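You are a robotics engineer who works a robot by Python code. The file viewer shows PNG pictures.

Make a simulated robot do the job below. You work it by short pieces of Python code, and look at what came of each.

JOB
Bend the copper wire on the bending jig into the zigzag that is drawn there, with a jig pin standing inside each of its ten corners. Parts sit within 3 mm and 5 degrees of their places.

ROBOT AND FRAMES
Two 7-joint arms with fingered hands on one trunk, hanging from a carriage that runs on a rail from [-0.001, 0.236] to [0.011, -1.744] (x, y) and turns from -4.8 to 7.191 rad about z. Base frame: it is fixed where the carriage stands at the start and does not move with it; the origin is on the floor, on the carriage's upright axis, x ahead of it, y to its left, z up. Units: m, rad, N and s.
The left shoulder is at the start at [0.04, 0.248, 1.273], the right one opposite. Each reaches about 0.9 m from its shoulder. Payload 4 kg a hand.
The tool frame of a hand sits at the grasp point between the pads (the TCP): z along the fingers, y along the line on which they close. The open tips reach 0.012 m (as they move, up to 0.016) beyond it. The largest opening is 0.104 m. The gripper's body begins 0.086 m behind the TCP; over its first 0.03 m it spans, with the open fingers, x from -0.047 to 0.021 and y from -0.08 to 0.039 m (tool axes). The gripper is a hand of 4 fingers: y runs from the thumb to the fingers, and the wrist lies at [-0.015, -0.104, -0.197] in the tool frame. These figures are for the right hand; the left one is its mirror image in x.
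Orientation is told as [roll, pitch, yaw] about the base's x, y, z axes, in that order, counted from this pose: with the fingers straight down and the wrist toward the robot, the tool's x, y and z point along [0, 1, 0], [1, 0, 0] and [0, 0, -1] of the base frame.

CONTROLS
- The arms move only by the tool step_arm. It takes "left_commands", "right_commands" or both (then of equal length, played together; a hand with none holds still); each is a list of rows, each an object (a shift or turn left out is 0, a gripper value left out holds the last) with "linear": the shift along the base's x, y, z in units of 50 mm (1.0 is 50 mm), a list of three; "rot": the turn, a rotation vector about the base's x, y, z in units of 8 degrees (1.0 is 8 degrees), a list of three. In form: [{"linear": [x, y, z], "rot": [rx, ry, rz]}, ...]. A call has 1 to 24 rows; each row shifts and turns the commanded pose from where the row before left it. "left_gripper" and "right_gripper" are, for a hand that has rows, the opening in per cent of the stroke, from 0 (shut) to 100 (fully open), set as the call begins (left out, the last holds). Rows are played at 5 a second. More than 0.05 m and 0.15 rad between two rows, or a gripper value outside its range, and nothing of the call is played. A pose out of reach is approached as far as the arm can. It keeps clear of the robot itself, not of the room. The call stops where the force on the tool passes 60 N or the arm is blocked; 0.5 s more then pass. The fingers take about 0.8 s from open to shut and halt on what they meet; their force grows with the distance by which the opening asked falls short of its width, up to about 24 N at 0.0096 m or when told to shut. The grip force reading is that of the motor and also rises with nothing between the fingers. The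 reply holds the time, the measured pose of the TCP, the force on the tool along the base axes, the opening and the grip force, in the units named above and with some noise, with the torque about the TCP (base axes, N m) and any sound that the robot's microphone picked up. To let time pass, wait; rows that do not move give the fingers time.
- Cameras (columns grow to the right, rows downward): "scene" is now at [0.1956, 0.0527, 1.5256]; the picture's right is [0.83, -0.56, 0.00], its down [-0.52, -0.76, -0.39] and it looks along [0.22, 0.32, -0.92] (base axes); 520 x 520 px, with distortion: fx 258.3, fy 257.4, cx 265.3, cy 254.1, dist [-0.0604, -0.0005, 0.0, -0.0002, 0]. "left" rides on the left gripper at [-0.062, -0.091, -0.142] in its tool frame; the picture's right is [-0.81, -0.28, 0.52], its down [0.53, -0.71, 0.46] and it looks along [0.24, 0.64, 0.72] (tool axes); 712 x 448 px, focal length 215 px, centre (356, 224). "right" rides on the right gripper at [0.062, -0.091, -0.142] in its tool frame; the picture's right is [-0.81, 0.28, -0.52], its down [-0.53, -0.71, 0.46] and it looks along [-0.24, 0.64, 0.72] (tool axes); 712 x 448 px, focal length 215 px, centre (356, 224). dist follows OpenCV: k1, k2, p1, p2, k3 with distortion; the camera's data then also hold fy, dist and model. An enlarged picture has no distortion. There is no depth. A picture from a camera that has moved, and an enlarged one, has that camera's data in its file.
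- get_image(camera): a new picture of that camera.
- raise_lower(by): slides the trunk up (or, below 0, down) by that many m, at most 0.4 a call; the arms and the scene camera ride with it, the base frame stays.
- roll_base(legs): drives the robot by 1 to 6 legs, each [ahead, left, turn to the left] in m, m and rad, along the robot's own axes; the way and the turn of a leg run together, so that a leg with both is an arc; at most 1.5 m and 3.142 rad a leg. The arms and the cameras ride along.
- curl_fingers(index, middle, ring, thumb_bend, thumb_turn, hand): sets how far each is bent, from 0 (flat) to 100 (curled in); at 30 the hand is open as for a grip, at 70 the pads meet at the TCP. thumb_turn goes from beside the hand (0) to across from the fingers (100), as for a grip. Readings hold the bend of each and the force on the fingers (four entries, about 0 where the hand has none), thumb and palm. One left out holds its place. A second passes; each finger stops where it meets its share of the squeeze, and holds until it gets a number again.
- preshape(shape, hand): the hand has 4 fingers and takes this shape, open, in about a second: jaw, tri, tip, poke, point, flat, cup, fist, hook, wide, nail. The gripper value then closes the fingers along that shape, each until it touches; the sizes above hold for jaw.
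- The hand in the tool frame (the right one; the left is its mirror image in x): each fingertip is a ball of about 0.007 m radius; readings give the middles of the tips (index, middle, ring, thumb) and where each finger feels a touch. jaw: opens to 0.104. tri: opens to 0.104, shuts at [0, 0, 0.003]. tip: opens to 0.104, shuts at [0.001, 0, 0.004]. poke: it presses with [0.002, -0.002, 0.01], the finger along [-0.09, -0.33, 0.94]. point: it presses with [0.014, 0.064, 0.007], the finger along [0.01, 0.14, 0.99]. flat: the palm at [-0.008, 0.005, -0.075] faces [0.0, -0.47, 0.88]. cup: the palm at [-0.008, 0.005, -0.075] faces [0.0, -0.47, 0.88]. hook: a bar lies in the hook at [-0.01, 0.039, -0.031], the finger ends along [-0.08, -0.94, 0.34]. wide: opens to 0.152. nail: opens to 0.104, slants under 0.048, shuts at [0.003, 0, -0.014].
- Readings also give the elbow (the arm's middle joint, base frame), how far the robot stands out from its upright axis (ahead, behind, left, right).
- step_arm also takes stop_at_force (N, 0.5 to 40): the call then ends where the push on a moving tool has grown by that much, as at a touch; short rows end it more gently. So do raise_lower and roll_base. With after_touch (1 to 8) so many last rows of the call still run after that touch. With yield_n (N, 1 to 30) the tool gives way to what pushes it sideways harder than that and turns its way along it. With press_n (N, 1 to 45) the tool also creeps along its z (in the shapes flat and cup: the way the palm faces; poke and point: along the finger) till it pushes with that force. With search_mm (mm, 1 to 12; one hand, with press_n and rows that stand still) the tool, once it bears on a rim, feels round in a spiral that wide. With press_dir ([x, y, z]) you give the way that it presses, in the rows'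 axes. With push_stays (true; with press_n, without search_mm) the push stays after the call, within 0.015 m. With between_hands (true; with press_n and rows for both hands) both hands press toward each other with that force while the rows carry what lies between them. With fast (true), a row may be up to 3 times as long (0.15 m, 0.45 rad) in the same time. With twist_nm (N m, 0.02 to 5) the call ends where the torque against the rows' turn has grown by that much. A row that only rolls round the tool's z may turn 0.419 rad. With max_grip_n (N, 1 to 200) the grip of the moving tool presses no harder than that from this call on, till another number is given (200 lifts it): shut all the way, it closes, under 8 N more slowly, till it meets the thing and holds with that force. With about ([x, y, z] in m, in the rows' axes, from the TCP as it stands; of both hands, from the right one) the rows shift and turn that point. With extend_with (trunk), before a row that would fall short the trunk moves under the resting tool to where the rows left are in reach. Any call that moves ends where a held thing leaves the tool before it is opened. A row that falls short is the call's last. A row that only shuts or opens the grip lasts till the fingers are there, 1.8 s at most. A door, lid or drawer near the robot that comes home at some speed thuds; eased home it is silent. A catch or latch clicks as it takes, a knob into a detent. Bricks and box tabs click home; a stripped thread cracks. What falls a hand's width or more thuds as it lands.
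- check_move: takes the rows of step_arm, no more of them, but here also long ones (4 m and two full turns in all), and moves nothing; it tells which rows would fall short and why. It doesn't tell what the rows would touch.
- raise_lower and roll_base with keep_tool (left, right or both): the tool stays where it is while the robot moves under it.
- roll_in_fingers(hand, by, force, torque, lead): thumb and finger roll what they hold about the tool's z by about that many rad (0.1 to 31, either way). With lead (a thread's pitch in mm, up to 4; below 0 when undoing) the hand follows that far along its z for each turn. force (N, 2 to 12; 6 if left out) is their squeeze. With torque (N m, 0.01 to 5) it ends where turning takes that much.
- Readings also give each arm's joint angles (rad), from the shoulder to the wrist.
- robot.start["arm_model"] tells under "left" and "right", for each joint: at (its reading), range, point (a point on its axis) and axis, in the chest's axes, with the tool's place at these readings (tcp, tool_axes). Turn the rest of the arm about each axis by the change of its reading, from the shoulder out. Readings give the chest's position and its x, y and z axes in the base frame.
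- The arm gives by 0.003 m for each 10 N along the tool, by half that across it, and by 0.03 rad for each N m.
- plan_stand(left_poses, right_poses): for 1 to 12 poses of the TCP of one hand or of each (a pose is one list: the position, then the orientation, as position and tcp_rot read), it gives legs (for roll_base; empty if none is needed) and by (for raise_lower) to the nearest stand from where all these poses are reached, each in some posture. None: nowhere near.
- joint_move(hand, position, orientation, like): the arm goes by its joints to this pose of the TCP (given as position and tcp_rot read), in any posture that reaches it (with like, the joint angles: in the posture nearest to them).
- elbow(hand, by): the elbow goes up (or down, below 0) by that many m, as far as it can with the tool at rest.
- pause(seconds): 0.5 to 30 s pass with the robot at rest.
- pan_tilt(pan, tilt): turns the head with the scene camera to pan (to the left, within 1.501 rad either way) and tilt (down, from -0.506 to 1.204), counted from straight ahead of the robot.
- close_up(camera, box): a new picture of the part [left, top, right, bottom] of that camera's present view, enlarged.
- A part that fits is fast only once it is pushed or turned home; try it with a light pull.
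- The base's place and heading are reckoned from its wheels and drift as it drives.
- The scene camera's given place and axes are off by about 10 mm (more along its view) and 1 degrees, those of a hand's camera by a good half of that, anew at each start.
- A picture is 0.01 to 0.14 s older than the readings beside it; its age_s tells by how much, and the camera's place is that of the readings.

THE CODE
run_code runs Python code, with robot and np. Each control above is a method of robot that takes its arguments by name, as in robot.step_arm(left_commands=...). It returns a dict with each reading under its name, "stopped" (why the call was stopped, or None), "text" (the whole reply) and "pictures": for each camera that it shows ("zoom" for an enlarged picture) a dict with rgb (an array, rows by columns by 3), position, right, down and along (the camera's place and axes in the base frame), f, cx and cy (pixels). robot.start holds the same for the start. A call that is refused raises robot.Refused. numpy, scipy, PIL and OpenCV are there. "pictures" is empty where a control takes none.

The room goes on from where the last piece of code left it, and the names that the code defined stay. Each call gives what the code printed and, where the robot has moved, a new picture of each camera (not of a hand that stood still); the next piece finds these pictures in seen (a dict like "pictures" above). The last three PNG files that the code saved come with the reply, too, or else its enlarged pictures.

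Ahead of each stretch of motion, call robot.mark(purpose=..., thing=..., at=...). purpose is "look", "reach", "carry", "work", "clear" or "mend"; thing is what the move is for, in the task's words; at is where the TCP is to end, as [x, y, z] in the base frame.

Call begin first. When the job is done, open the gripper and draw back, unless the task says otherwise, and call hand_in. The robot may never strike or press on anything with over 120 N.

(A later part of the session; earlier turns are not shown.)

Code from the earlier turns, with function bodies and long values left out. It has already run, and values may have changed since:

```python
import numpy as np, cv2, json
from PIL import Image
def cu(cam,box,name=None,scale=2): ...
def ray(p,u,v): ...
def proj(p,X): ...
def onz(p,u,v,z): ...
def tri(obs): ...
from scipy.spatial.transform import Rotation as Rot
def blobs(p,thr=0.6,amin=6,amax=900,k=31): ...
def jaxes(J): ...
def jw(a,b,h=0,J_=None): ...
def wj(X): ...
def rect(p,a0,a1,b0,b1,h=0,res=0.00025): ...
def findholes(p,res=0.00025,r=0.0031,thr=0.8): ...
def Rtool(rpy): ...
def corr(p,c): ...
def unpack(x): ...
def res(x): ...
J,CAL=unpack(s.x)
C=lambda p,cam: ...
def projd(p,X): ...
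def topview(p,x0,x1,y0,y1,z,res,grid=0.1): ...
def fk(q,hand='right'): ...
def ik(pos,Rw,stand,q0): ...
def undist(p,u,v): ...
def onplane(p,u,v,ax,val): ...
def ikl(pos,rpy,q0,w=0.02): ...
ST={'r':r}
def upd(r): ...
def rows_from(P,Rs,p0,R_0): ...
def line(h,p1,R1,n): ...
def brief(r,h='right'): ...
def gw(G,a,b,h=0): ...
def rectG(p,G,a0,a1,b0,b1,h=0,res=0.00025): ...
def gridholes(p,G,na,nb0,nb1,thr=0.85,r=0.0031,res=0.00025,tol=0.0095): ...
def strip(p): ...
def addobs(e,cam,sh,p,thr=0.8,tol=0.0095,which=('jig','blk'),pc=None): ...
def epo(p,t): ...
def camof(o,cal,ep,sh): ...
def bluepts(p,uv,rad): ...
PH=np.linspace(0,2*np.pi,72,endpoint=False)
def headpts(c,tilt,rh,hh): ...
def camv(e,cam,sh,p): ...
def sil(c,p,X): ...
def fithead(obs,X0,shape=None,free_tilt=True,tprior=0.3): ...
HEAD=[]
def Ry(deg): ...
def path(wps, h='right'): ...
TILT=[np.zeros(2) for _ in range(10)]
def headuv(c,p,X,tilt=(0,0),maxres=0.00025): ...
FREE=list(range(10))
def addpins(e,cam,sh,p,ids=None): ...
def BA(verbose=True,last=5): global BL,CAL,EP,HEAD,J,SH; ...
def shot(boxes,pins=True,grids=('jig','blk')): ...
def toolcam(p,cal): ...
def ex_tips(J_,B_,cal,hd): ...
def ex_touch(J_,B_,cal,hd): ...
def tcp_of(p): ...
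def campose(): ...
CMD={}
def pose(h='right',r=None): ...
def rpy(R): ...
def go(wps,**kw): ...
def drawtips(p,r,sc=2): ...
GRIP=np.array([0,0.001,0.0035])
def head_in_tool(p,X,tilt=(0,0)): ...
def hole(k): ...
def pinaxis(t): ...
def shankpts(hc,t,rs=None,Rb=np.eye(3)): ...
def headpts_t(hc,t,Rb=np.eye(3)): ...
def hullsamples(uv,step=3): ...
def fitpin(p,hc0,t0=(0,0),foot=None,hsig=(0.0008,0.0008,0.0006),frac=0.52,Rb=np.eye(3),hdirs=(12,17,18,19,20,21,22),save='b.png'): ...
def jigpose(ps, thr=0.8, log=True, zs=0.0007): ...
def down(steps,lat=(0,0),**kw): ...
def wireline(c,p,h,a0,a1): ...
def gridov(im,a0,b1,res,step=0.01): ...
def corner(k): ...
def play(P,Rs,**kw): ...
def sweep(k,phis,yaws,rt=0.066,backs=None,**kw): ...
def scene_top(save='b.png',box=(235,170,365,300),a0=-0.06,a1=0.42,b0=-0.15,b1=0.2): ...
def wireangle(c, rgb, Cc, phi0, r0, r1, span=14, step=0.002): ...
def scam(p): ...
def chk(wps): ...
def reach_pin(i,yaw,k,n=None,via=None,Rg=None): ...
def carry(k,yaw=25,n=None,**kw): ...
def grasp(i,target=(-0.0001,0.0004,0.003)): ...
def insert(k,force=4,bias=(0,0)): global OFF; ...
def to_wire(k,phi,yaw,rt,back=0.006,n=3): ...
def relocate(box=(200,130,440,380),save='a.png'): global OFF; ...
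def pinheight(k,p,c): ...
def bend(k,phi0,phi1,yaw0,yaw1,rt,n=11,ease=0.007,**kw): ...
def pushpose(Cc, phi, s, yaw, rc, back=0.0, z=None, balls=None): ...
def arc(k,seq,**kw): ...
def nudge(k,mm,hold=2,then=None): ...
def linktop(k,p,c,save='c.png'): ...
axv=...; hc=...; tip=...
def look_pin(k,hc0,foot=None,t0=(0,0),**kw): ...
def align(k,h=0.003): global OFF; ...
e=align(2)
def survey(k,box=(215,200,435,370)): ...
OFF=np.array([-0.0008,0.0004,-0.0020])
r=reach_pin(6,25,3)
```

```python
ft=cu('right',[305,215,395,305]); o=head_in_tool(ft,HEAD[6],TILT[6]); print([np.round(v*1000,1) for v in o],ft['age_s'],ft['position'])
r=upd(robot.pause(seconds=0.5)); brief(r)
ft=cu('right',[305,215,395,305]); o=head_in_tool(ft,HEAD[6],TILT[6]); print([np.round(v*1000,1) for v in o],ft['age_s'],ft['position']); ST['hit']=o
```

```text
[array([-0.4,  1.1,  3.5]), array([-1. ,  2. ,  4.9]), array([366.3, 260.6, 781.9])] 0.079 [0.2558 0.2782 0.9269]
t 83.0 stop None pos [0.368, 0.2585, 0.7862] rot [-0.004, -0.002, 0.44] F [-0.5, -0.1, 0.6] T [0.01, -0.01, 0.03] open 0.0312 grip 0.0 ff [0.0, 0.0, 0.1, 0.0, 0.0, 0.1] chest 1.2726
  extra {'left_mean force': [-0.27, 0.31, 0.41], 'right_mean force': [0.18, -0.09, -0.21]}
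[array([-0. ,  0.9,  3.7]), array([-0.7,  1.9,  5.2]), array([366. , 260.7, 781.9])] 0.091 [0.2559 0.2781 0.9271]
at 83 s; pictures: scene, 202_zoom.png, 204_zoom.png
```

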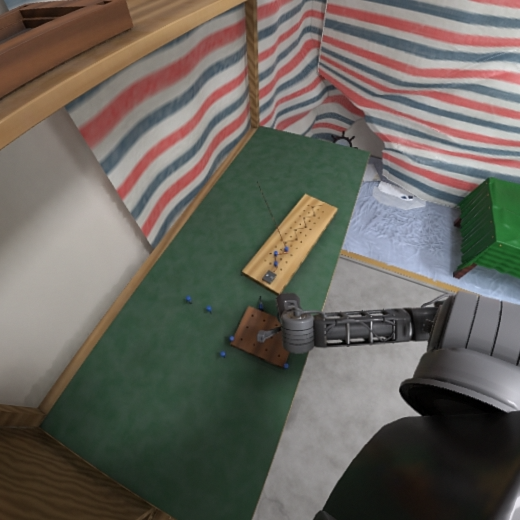

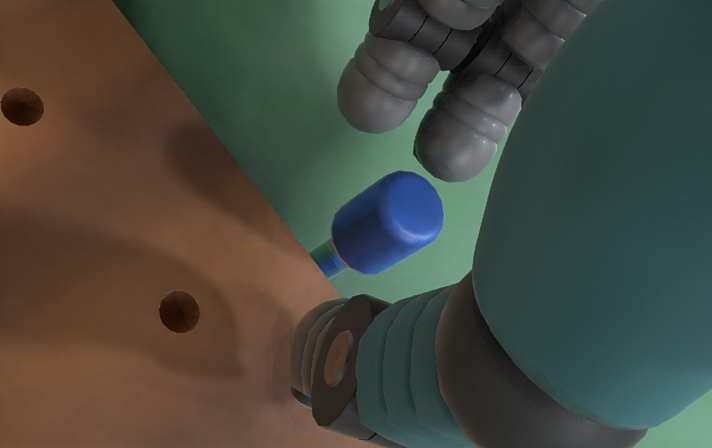

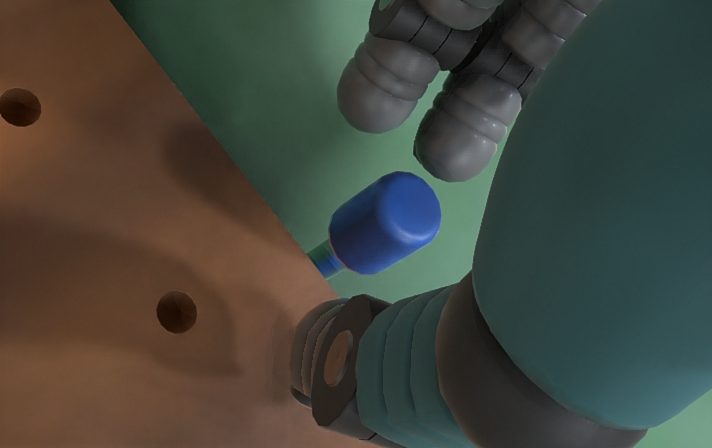

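```python
def grasp(i,target=(-0.0001,0.0005,0.0032)):
    o=ST['hit']; h=0.5*(o[0]+o[1]); d=h-np.array(target)
    if np.linalg.norm(d[:2])<0.0013 and abs(d[2])<0.0016: d=d*0
    print('correction',np.round(d*1000,1))
    ST['hz']=h[2]-d[2]; tg=CMD['p']+CMD['R']@d
    r=go([(tg,CMD['R'],1),(tg,CMD['R'],4)],right_gripper=0,max_grip_n=7)
    t=r.get('right_touch') or [None]*4
    ok=all(t[j] is not None for j in(0,1,3)) and 0.5*(t[0][1]+t[1][1])-t[3][1]>0.0075 and max(t[j][2] for j in(0,1,3))<0.007
    print('touch',t,'ok',ok)
    if ok and i in FREE: FREE.remove(i)
    return ok
OFF=np.array([-0.0005,0.0007,-0.0020])
if grasp(6): e=carry(3)
```

```text
correction [-0.  0.  0.]
t 85.3 stop None pos [0.368, 0.2585, 0.7862] rot [-0.004, -0.002, 0.44] F [0.2, 0.7, -0.3] T [-0.02, -0.01, 0.0] open 0.0065 grip 5.0 ff [2.1, 2.5, 0.0, 0.0, 3.3, 0.1] chest 1.2726
  extra {'left_mean force': [0.02, -0.03, 0.18], 'right_mean force': [-0.13, -0.03, 0.11], 'right_touch': [[0.0043, 0.0037, 0.0036], [-0.0042, 0.004, 0.0043], None, [-0.0005, -0.0069, 0.003]], "right joints allow a turn about the tool's z of": [1.222, -1.571]}
   cam-cmd mm [-2.2  1.7 -1.9] mrad [-2.2 -3.8  2.8] read-cmd [ 0.6 -0.2 -1.2]
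touch [[0.0043, 0.0037, 0.0036], [-0.0042, 0.004, 0.0043], None, [-0.0005, -0.0069, 0.003]] ok True
t 88.6 stop None pos [0.635, 0.3493, 0.8247] rot [-0.004, 0.0, 0.44] F [-0.6, -0.4, -0.5] T [-0.04, 0.01, -0.02] open 0.0052 grip 10.2 ff [3.5, 5.6, 0.1, 0.1, 8.3, 0.0] chest 1.2721
  extra {'right_touch': [[0.005, 0.0022, 0.0043], [-0.0051, 0.0037, 0.0053], None, [-0.0015, -0.0074, 0.0028]], "right joints allow a turn about the tool's z of": [1.396, -0.873]}
   cam-cmd mm [-0.7  0.9 -1.8] mrad [-4.1 -2.6  5.6] read-cmd [-1.5 -1.2 -1.5]
touch [[0.005, 0.0022, 0.0043], [-0.0051, 0.0037, 0.0053], None, [-0.0015, -0.0074, 0.0028]]
jigpose holes [6] shift [-0.6  0.7  1.  -0.2  0.  -1.2] rms 0.48
pin head [-0.13 -0.61  4.51] tilt [-0.3 -1.1] tip [-0.33 -1.38 44.5 ] rs 2.99 rms 3.4
tip-hole world mm [-1.72 -0.11 10.18] axis deg [-0.7 -1. ] true-cmd [-1.2  1.7 -0.8]
at 89 s; pictures: scene, right, b.png
```

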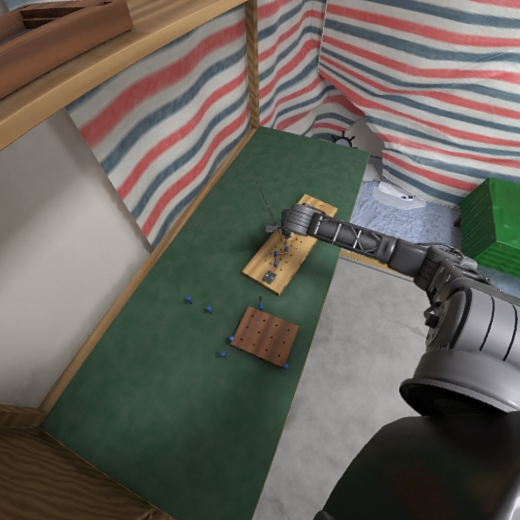

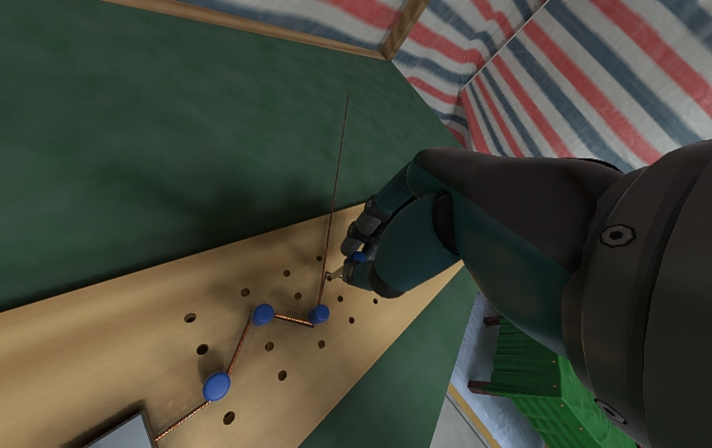

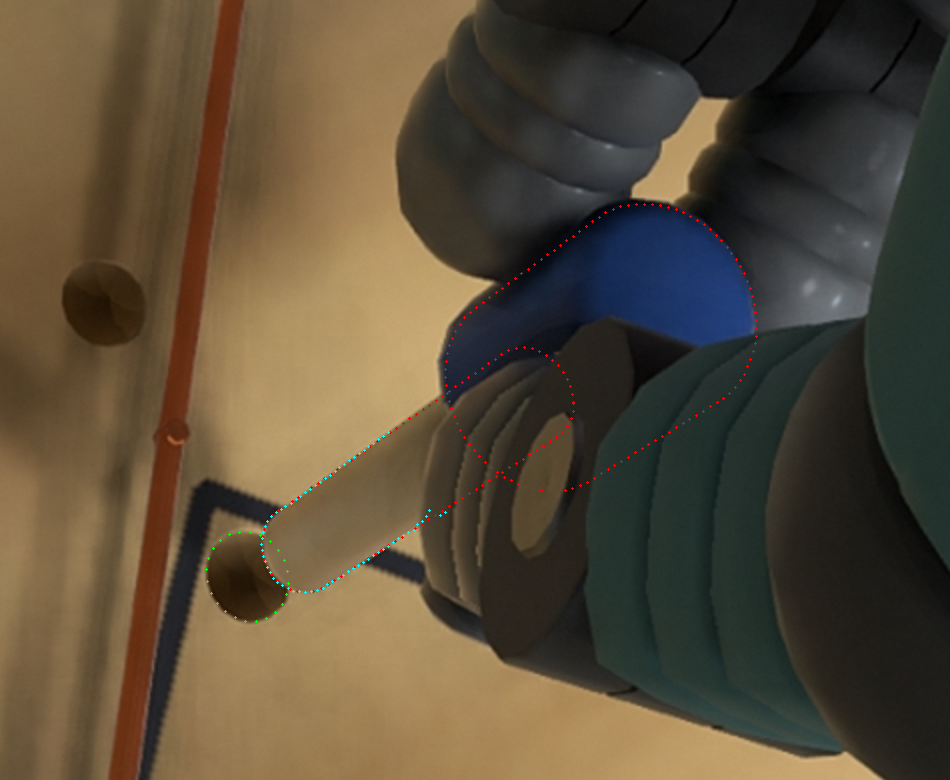

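```python
dep=insert(3)
```

```text
t 91.3 stop stopped in row 11 (right hand): the force on the tool changed by as much as was asked; the commanded pose now lies on the row's line, as far along as the tool got pos [0.6401, 0.3502, 0.7937] rot [0.009, -0.02, 0.44] F [-0.7, 0.4, 0.5] T [0.01, 0.01, 0.01] open 0.0052 grip 9.6 ff [3.7, 5.9, 0.0, 0.0, 9.0, 0.0] chest 1.2723
  extra {'right_touch': [[0.0051, 0.0027, 0.0039], [-0.0043, 0.0035, 0.004], None, [-0.0012, -0.0071, 0.0033]], "right joints allow a turn about the tool's z of": [2.618, -0.873], 'stopped in row 11 (right hand)': "the force on the tool changed by as much as was asked; the commanded pose now lies on the row's line, as far along as the tool got"}
   cam-cmd mm [0.2 2.8 6.6] mrad [-1.4 -1.3  4.2]
depth mm 21.1 touch [[0.0051, 0.0027, 0.0039], [-0.0043, 0.0035, 0.004], None, [-0.0012, -0.0071, 0.0033]]
at 91 s; pictures: scene, right, a.png
```

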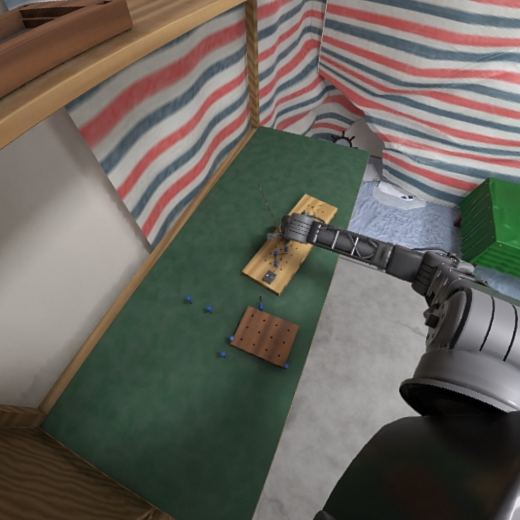

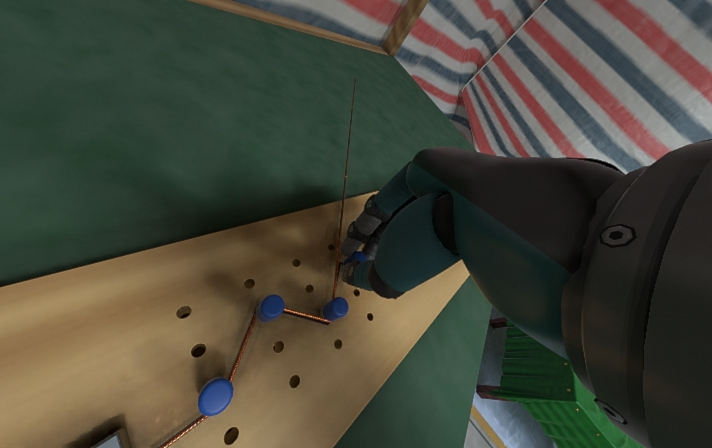

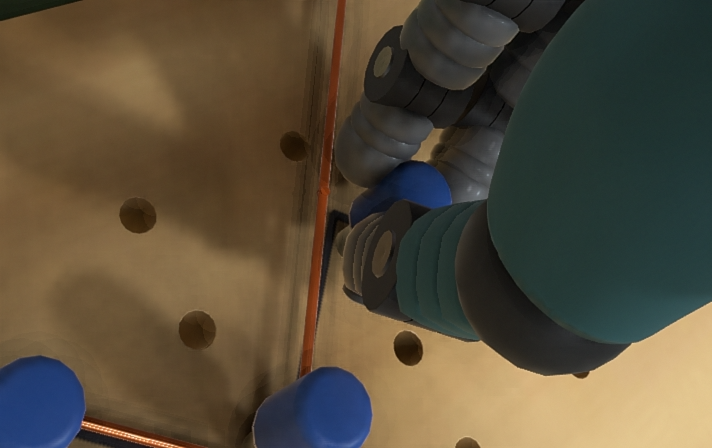

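```python
def do_bend(k,prev,end=None,rc=0.041,yaws=None):
    s=1 if k%2==0 else -1
    ph0=-s*(45+np.degrees(np.arctan((0.05+rc)*np.tan(np.radians(abs(prev)-45))/rc)))
    y0,y1=yaws or ((abs(prev)*-1+65,50) if s>0 else (abs(prev)+9,25)); end=end or (48.5 if s>0 else -53)
    r=to_wire(k,ph0,y0,rc,back=0.006)
    if r is None: return
    relocate(box=(200,170,440,380),save='a.png')
    if abs(ST['tp'][2]-J['o'][2]-0.013)<0.003 and max(r['right_finger forces'])<3:
        r=bend(k,ph0,end,y0,y1,rc,n=10,ease=0.009)
        if r is not None: survey(k)
OFF=np.array([-0.0008,0.0018,-0.0014])
do_bend(3,51)
```

```text
t 95.2 stop None pos [0.6681, 0.4127, 0.7843] rot [-0.003, 0.0, 1.048] F [-0.8, 0.0, 0.3] T [0.01, -0.04, 0.04] open 0.026 grip 0.1 ff [0.0, 0.0, 0.0, 0.0, 0.0, 0.1] chest 1.2724
  extra {"right joints allow a turn about the tool's z of": [2.094, -1.222]}
   cam-cmd mm [ 0.3  0.6 -1.2] mrad [-0.8 -5.6 -0.2] read-cmd [ 1.6 -0.8 -0.7]
jigpose holes [10] shift [-0.2  1.1  0.3 -0.1  0.7  0.8] rms 0.3
true-cmd [ 0.1  1.7 -0.8] height 13.4
t 98.4 stop None pos [0.6907, 0.3353, 0.7847] rot [-0.002, 0.003, 0.439] F [1.6, 0.7, 2.1] T [0.0, 0.04, -0.01] open 0.0264 grip 0.1 ff [0.0, 0.0, 0.0, 0.1, 2.1, 0.1] chest 1.2724
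  extra {'right_touch': [None, None, None, [-0.0031, -0.0288, 0.0091]], "right joints allow a turn about the tool's z of": [1.92, -0.698]}
   cam-cmd mm [-0.7  1.7  0.8] mrad [-4.2 -1.7  2.6]
jigpose holes [8] shift [ 0.8  0.  -0.7 -0.7  0.1 -1.9] rms 0.82
true-cmd [0.2 1.7 0.1] height 13.7
link hand {'ang': -43.27, 'from_corner': -42.75, 'off': 0.27, 'n': 11, 'r': 30}
previous {'ang': 43.53, 'from_corner': 44.25, 'off': 0.35, 'n': 15, 'r': 28}
at 98 s; pictures: scene, right, a.png, c.png
```

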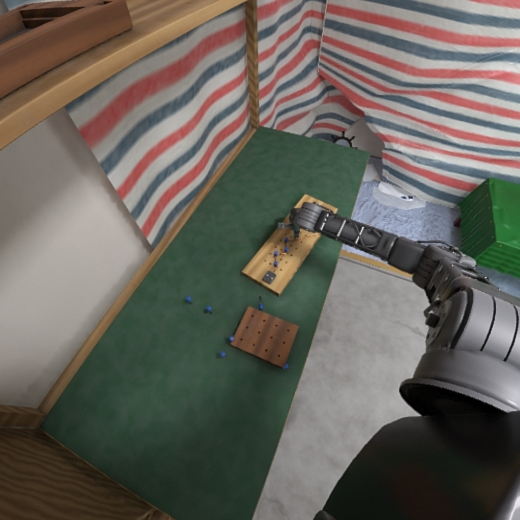

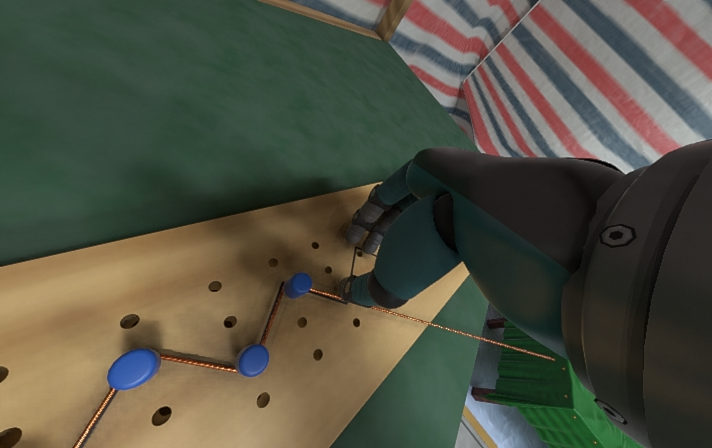

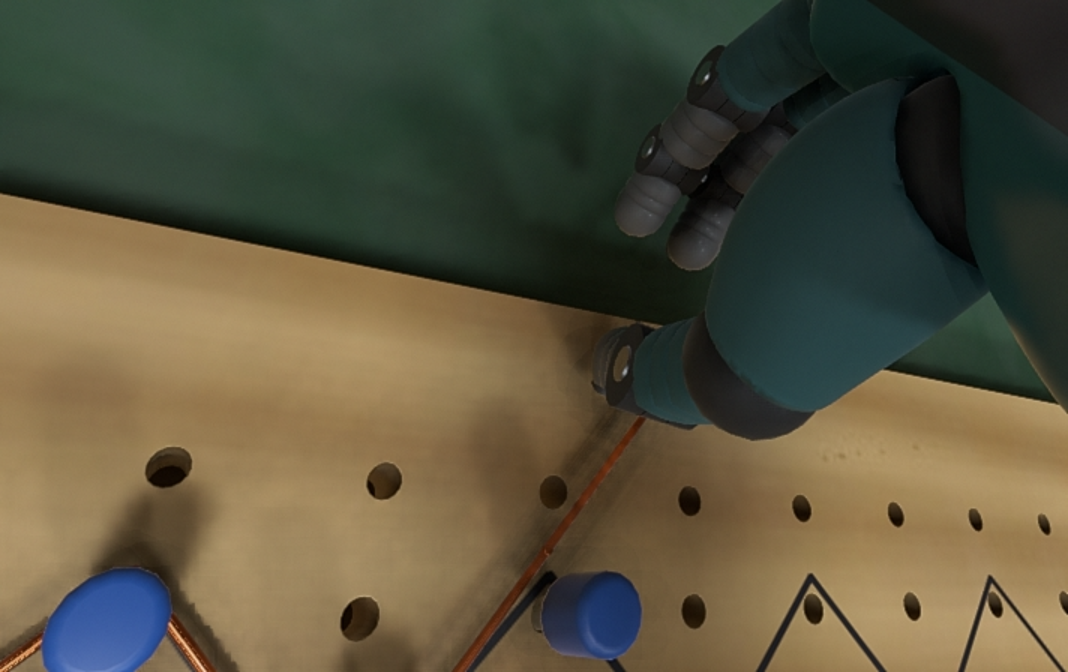

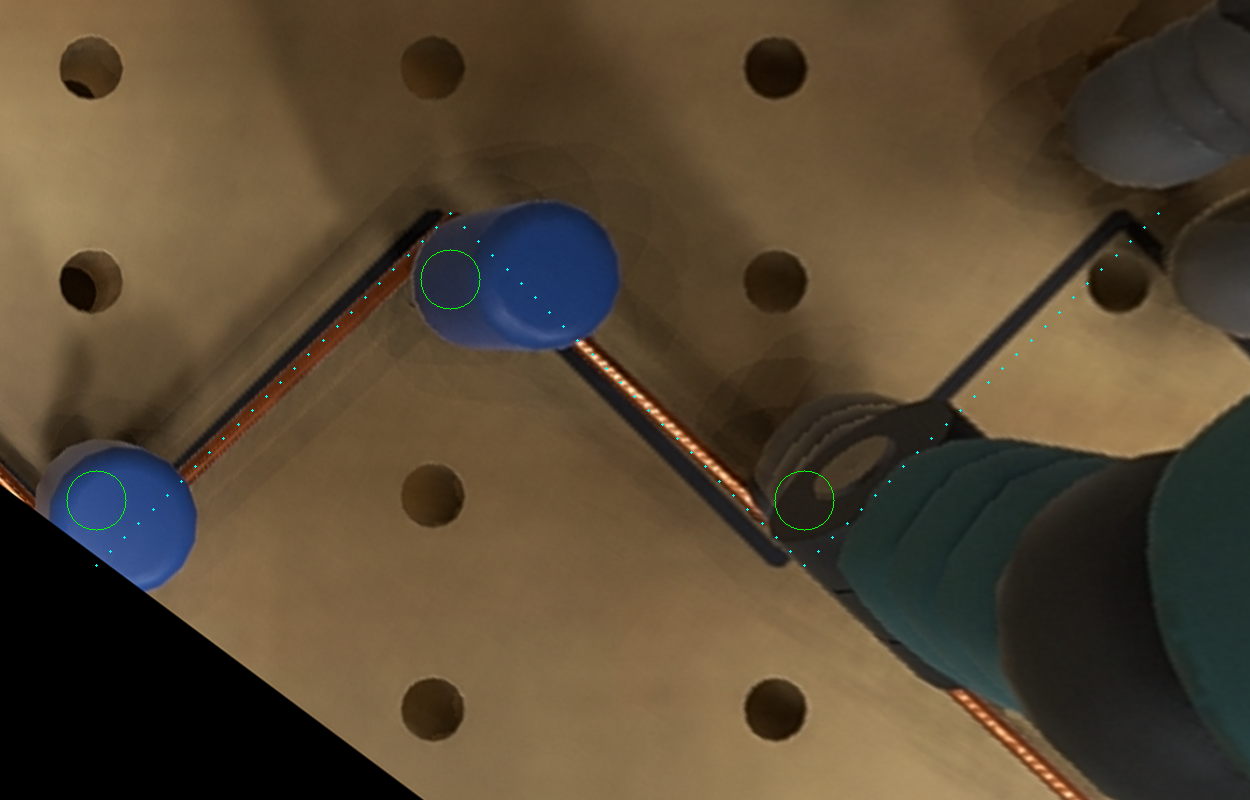

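```python
print(ST['r']['right_fingertips'],ST['r']['right_bend'])
r=upd(robot.pause(seconds=0.6)); brief(r); print(r['right_fingertips'],r['right_bend'])
survey(3)
th=wj(ST['tp']+ST['tR']@np.array(r['right_fingertips'][3])); print('thumb',np.round(th*1000,1),'n-dist',((th[:2]-corner(3))@np.array([1,1])/np.sqrt(2))*1000)
```

```text
[[0.009, 0.0198, 0.0046], [-0.0088, 0.0203, 0.0041], [-0.025, -0.0068, -0.0563], [-0.0023, -0.0238, 0.0026]] [60.0, 60.0, 95.0, 59.0, 100.0]
t 99.0 stop None pos [0.6898, 0.3354, 0.7835] rot [-0.002, 0.003, 0.439] F [0.7, 1.0, 0.3] T [0.01, 0.03, 0.01] open 0.0248 grip 0.0 ff [0.0, 0.0, 0.0, 0.0, 0.4, 0.1] chest 1.2723
  extra {'left_mean force': [0.02, 0.04, 0.41], 'right_mean force': [0.75, 0.02, 0.79], 'right_touch': [None, None, None, [-0.0011, -0.0292, 0.0079]]}
[[0.009, 0.0198, 0.0046], [-0.0088, 0.0203, 0.0041], [-0.025, -0.0068, -0.0563], [0.0009, -0.0221, 0.0031]] [60.0, 60.0, 95.0, 61.0, 100.0]
jigpose holes [8] shift [ 0.7  1.4  0.1 -1.  -0.2 -0.2] rms 0.81
true-cmd [-0.8  1.6 -0.9] height 12.7
link hand {'ang': -45.74, 'from_corner': -43.61, 'off': 1.22, 'n': 14, 'r': 33}
previous {'ang': 43.48, 'from_corner': 44.41, 'off': 0.46, 'n': 15, 'r': 28}
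thumb [142.1   5.6   9.6] n-dist 9.05256425106699
at 99 s; pictures: scene, c.png
```

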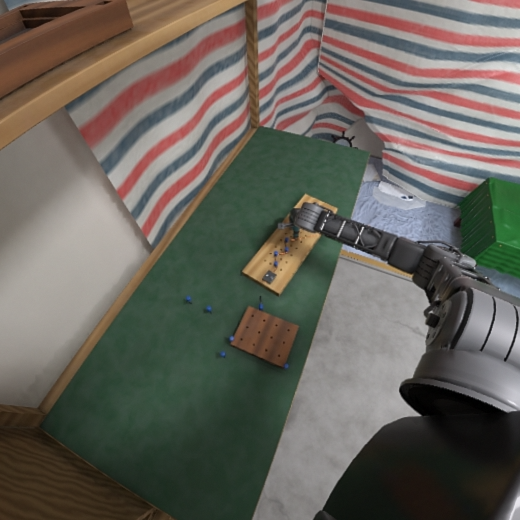

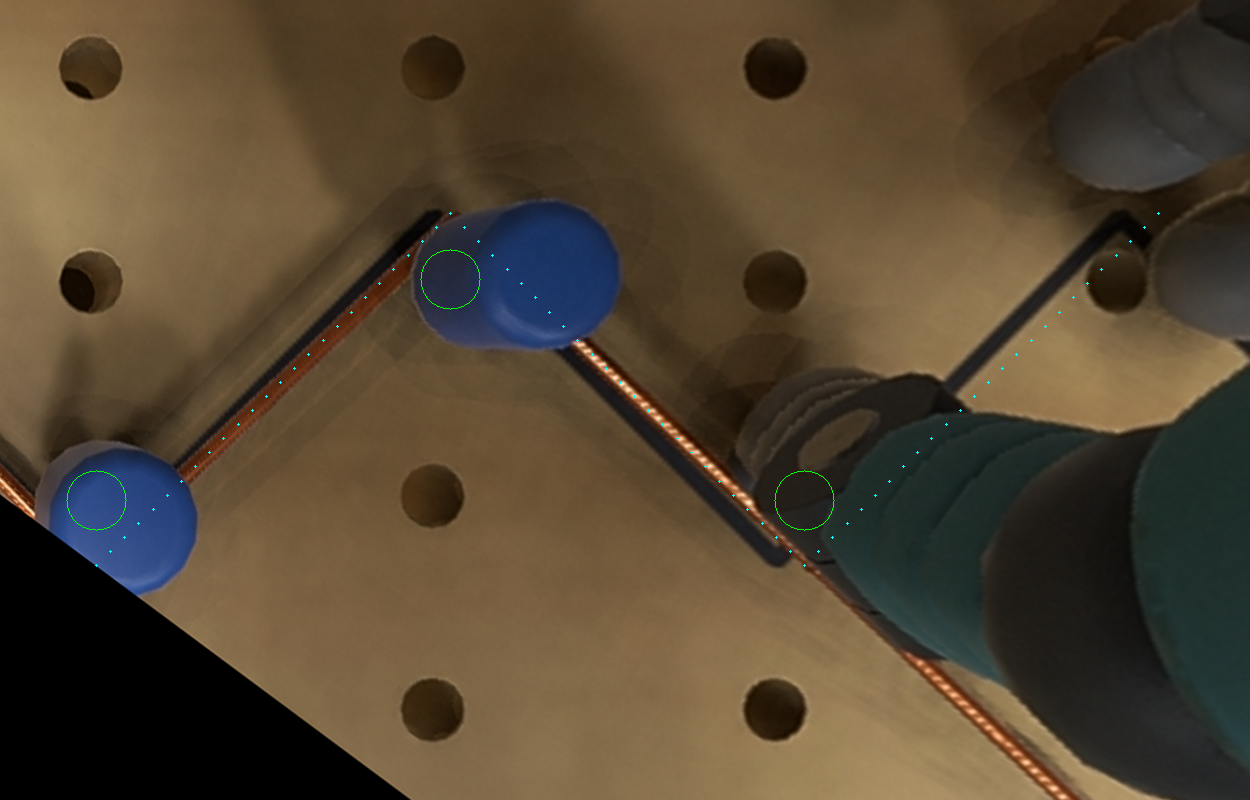

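```python
r=nudge(3,4.2,hold=4); print(r['right_fingertips'][3]); survey(3)
```

```text
t 100.5 stop None pos [0.6872, 0.3329, 0.7835] rot [-0.002, 0.001, 0.439] F [0.9, 0.4, 0.4] T [0.02, 0.03, 0.0] open 0.0249 grip 0.0 ff [0.1, 0.1, 0.0, 0.0, 1.1, 0.1] chest 1.2724
  extra {'left_mean force': [0.07, 0.17, 0.0], 'right_mean force': [0.42, 0.41, 0.18], 'right_touch': [None, None, None, [-0.0012, -0.0262, 0.008]], "right joints allow a turn about the tool's z of": [2.094, -0.698]}
   cam-cmd mm [-0.   1.2 -0.9] mrad [-1.7 -1.6  2.2]
[-0.0004, -0.0202, 0.0027]
jigpose holes [8] shift [ 0.1  0.4  0.1 -1.1  0.1 -0.5] rms 0.64
true-cmd [ 0.1  1.6 -0.8] height 12.8
link hand {'ang': -45.58, 'from_corner': -43.97, 'off': 0.85, 'n': 11, 'r': 30}
previous {'ang': 43.22, 'from_corner': 44.56, 'off': 0.66, 'n': 15, 'r': 28}
at 101 s; pictures: scene, c.png
```

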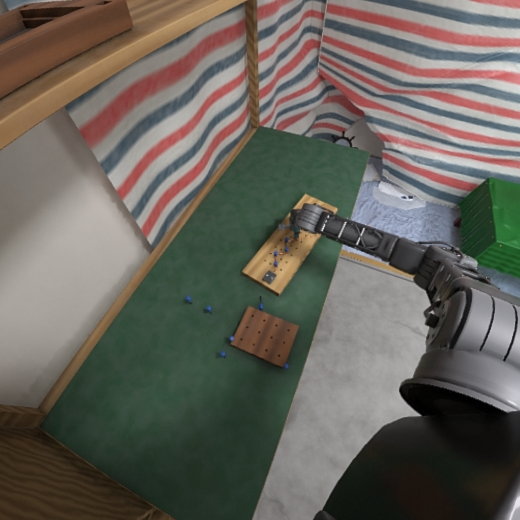

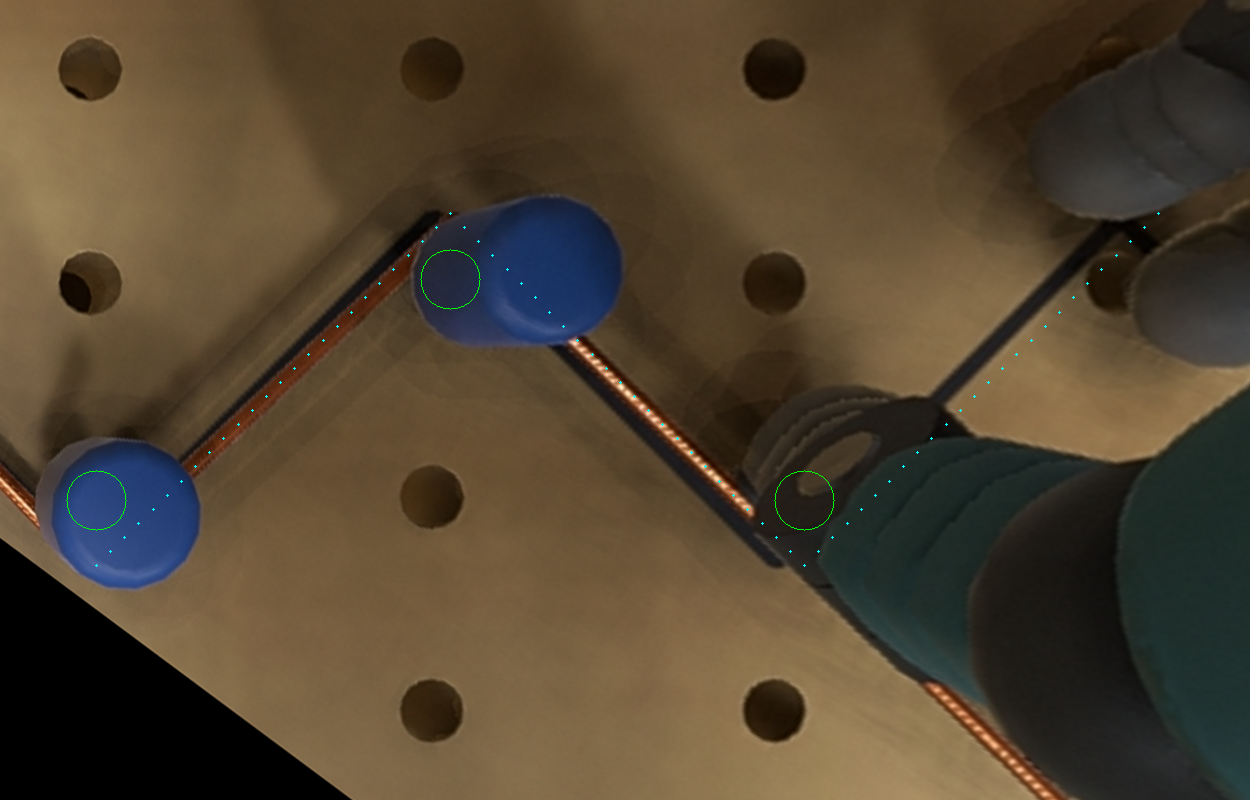

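```python
r=nudge(3,3.6,hold=2); print(r['right_fingertips'][3]); survey(3)
```

```text
t 101.7 stop None pos [0.6857, 0.332, 0.7844] rot [-0.002, 0.001, 0.439] F [2.1, 0.2, 1.2] T [0.01, -0.02, -0.03] open 0.0244 grip 0.1 ff [0.0, 0.0, 0.1, 0.0, 2.9, 0.1] chest 1.2724
  extra {'left_mean force': [-0.23, 0.34, -0.19], 'right_mean force': [2.42, 1.13, 1.54], 'right_touch': [None, None, None, [0.0007, -0.0253, 0.0079]], "right joints allow a turn about the tool's z of": [2.094, -0.698]}
   cam-cmd mm [ 0.1  2.1 -0.7] mrad [-0.8 -1.9  4.7]
[-0.0006, -0.0192, 0.0026]
jigpose holes [8] shift [ 0.7 -0.  -0.1 -1.1  0.1 -2.5] rms 0.68
true-cmd [ 0.8  2.  -0.8] height 12.9
link hand {'ang': -48.78, 'from_corner': -45.87, 'off': 1.48, 'n': 8, 'r': 29}
previous {'ang': 42.84, 'from_corner': 44.92, 'off': 1.05, 'n': 14, 'r': 29}
at 102 s; pictures: scene, c.png
```

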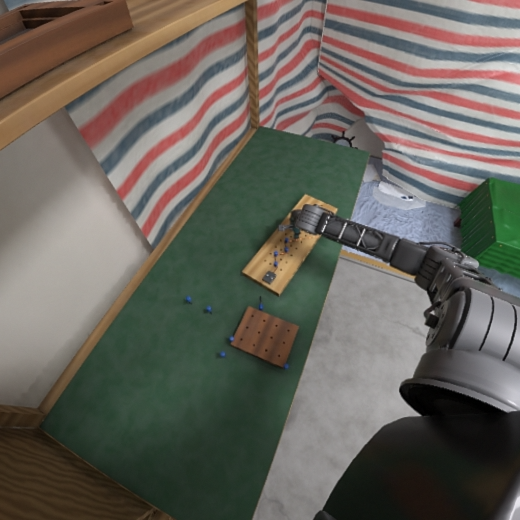

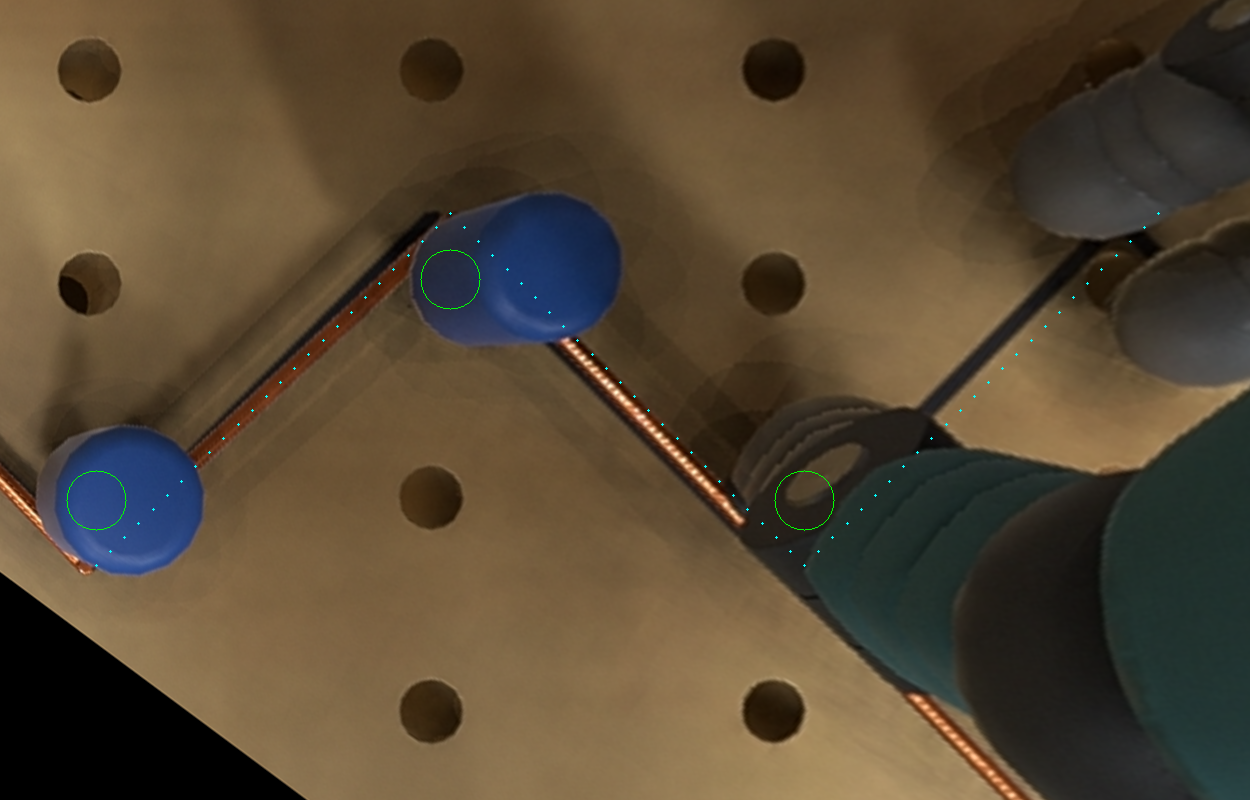

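```python
def reach_pin(i,yaw,k,n=None,Rg=None,off=None,back=None,**kw):
    global OFF
    if off is not None: OFF=np.array(off)
    Rg=Ry(yaw) if Rg is None else Rg; tg=HEAD[i]-Rg@GRIP-OFF; p0_=CMD['p'].copy()
    robot.mark(purpose='reach',thing='jig pin for corner %d'%(k+1),at=[float(v) for v in tg+OFF])
    d=tg-p0_; d[2]=0; L=np.linalg.norm(d); u=d/L; ex,ey=jaxes(J); s=1 if (k-1)%2==0 else -1; nb=-(-ex+s*ey)/np.sqrt(2)
    a0=p0_+0.007*nb+[0,0,0.003]; a=p0_+0.008*nb; a[2]=0.822-OFF[2]; zt=-Rg[:,2]; b=tg-0.012*u+0.042*zt; c=tg+0.02*zt
    dyaw=np.linalg.norm(Rot.from_matrix(Rg@CMD['R'].T).as_rotvec())
    n=n or int(max(np.ceil(L/0.038),np.ceil(dyaw/0.1),2))
    wps=[(a0,CMD['R'],1),(a,CMD['R'],2),(b,Rg,n),(c,Rg,1),(tg,Rg,2),(tg,Rg,1)]
    if not chk(wps): return None
    r=go(wps,right_gripper=30,**kw)
    ft=cu('right',[305,215,395,305]); o=head_in_tool(ft,HEAD[i],TILT[i]); ST['hit']=o
    print('head in tool',None if o is None else [np.round(v*1000,1) for v in o])
    Image.fromarray(drawtips(ft,r)[100:800,300:1200]).save('a.png'); return r
def scene_link(k,save='c.png'):
    u,v=projd(scam(robot.get_image(camera='scene')['pictures']['scene']),jw(*corner(k)))[0]
    p=cu('scene',[int(u-36),int(v-44),int(u+44),int(v+36)]); c=scam(p)
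    H=gridholes(c,J,10,-1,2,thr=0.8,tol=0.006); d=np.median(H[:,4:],axis=0); ex,ey=jaxes(J); c['position']=c['position']-d[0]*ex-d[1]*ey
    s=1 if k%2==0 else -1; print('scene holes',len(H),np.round(d*1000,1),'link',wireangle(c,p['rgb'],corner(k),46*s,0.02,0.05),'tail',wireangle(c,p['rgb'],corner(k),46*s,0.052,0.1))
    linktop(k,p,c,save); return p,c
r=reach_pin(9,30,4,off=[-0.0008,0.0006,-0.0014])
if r: scene_link(3)
```

```text
t 106.0 stop None pos [0.2344, 0.1975, 0.7845] rot [-0.007, -0.001, 0.524] F [-0.4, 0.1, -0.2] T [0.0, -0.03, 0.05] open 0.0318 grip 0.1 ff [0.0, 0.1, 0.1, 0.1, 0.0, 0.0] chest 1.2728
  extra {"right joints allow a turn about the tool's z of": [1.047, -1.92]}
   cam-cmd mm [-1.7  0.2 -2. ] mrad [-4.9 -2.5 -1.5] read-cmd [-0.3 -0.5 -2.4]
head in tool [array([0. , 2. , 2.9]), array([-0.2,  2.3,  3.3]), array([234.8, 199.2, 782. ])]
scene holes 27 [0.2 0.1] link {'ang': -46.1, 'from_corner': -49.54, 'off': -2.04, 'n': 15, 'r': 34} tail {'ang': -46.08, 'from_corner': -47.36, 'off': -1.71, 'n': 15, 'r': 76}
at 106 s; pictures: scene, right, a.png, c.png
```

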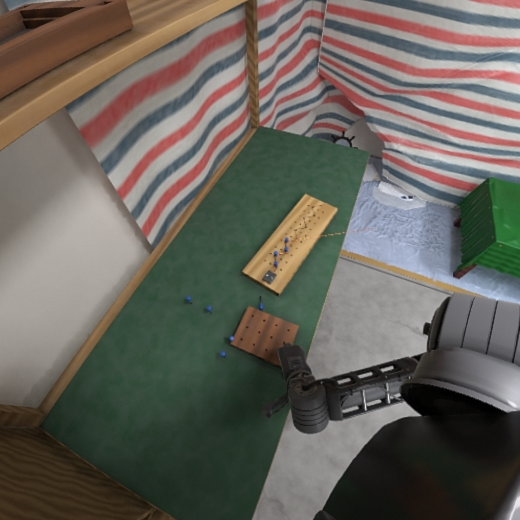

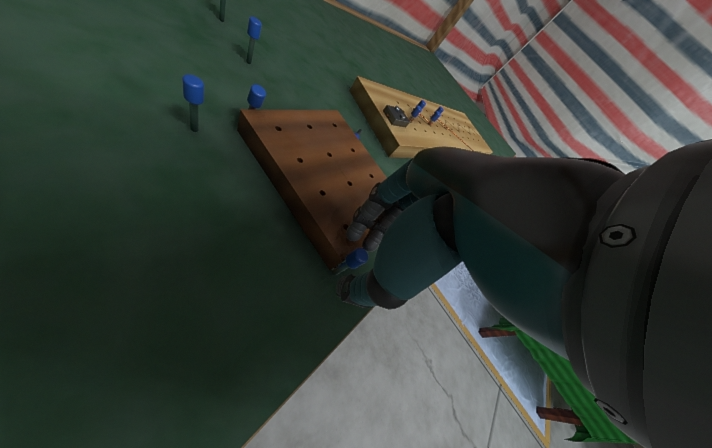

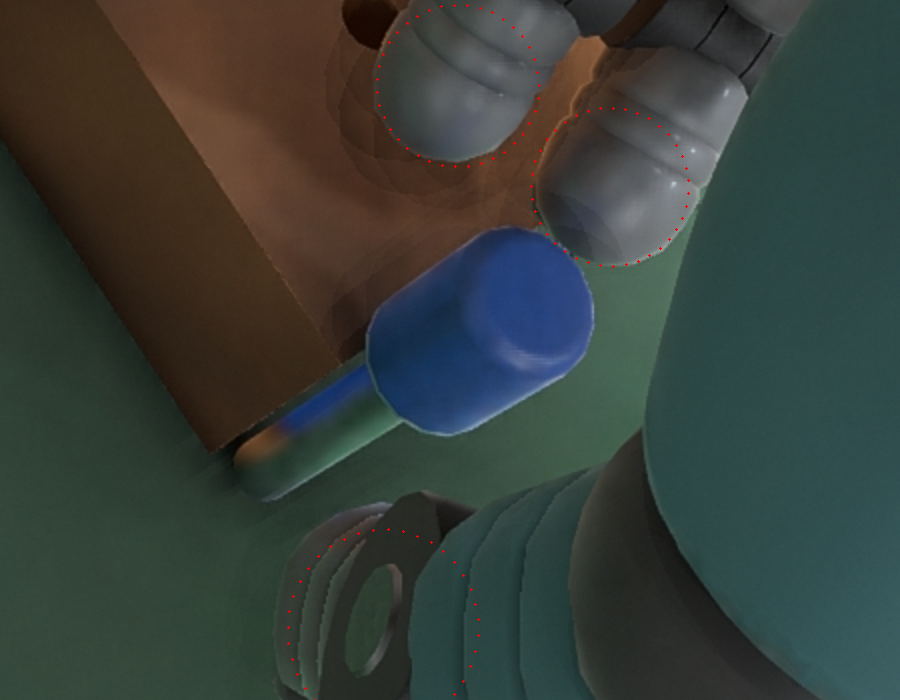

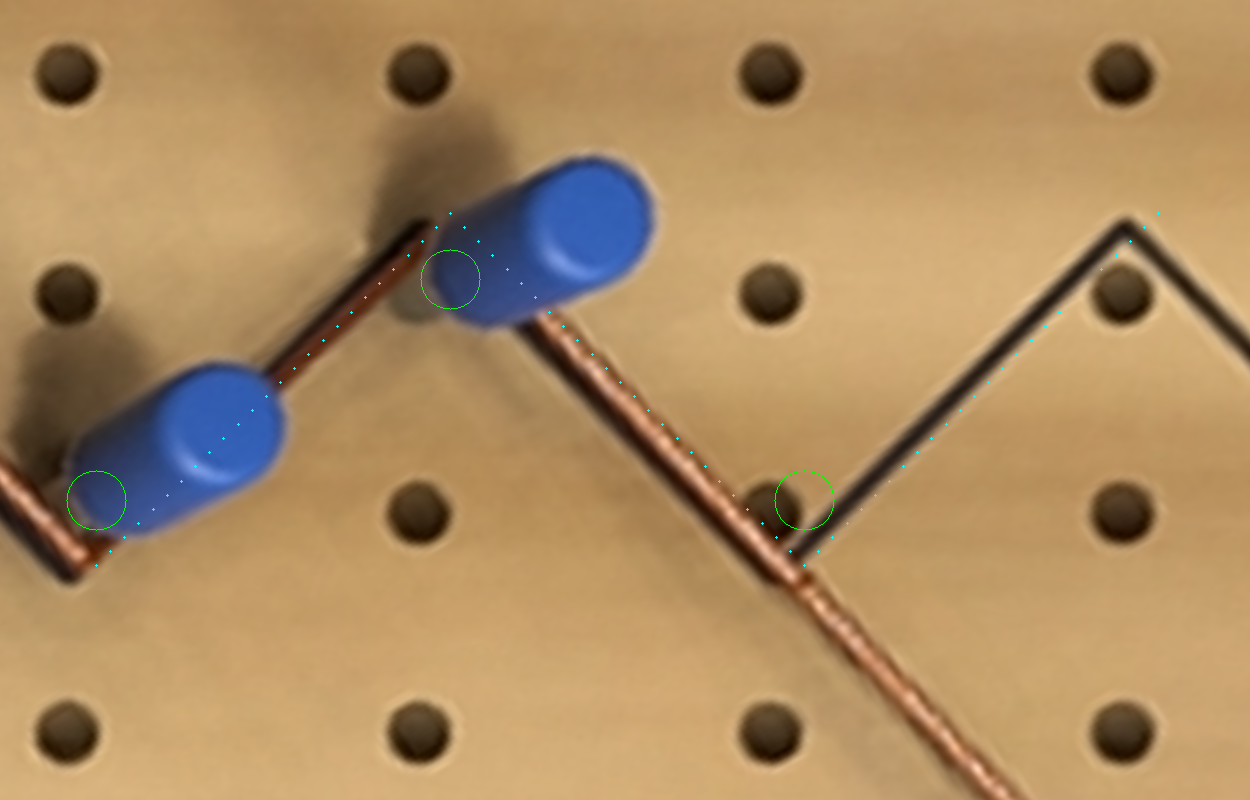

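```python
OFF=np.array([-0.0005,0.0015,-0.0012])
if grasp(9,target=(-0.0001,0.0008,0.0031)): e=carry(4)
```

```text
correction [ 0.   1.3 -0. ]
t 107.5 stop None pos [0.237, 0.1973, 0.7845] rot [-0.007, -0.001, 0.524] F [-0.1, -0.4, 0.0] T [-0.03, -0.01, 0.01] open 0.0049 grip 7.1 ff [2.5, 2.3, 0.1, 0.1, 4.0, 0.0] chest 1.2728
  extra {'left_mean force': [-0.15, -0.3, -0.01], 'right_mean force': [0.04, 0.07, 0.19], 'right_touch': [[0.0048, 0.0053, 0.0034], [-0.005, 0.0046, 0.0032], None, [0.0002, -0.0061, 0.0025]], "right joints allow a turn about the tool's z of": [1.047, -1.92]}
   cam-cmd mm [-1.3  1.  -1.9] mrad [-4.5 -3.9 -0. ] read-cmd [ 1.1 -1.4 -2.4]
touch [[0.0048, 0.0053, 0.0034], [-0.005, 0.0046, 0.0032], None, [0.0002, -0.0061, 0.0025]] ok True
t 111.7 stop None pos [0.67, 0.3219, 0.8234] rot [0.0, 0.0, 0.438] F [0.2, 0.0, -0.5] T [0.02, 0.0, -0.01] open 0.0033 grip 10.0 ff [4.4, 6.4, 0.0, 0.0, 8.6, 0.0] chest 1.273
  extra {'right_touch': [[0.0044, 0.0055, 0.0039], [-0.0063, 0.0056, 0.0046], None, [0.0008, -0.004, 0.0036]], "right joints allow a turn about the tool's z of": [1.571, -0.873]}
   cam-cmd mm [0.4 1.3 0.3] mrad [-1.7  0.4  1.5] read-cmd [ 2.7  0.4 -0.7]
touch [[0.0044, 0.0055, 0.0039], [-0.0063, 0.0056, 0.0046], None, [0.0008, -0.004, 0.0036]]
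jigpose holes [7] shift [-0.4  0.2 -1.4 -0.4 -0.3  0.1] rms 0.55
pin head [0.87 1.52 3.06] tilt [-0.1 -3.2] tip [ 0.82 -0.69 43.  ] rs 2.35 rms 4.99
tip-hole world mm [-0.55  0.33  9.16] axis deg [-2.8 -1.5] true-cmd [-0.1  1.5 -1.1]
at 112 s; pictures: scene, right, b.png
```

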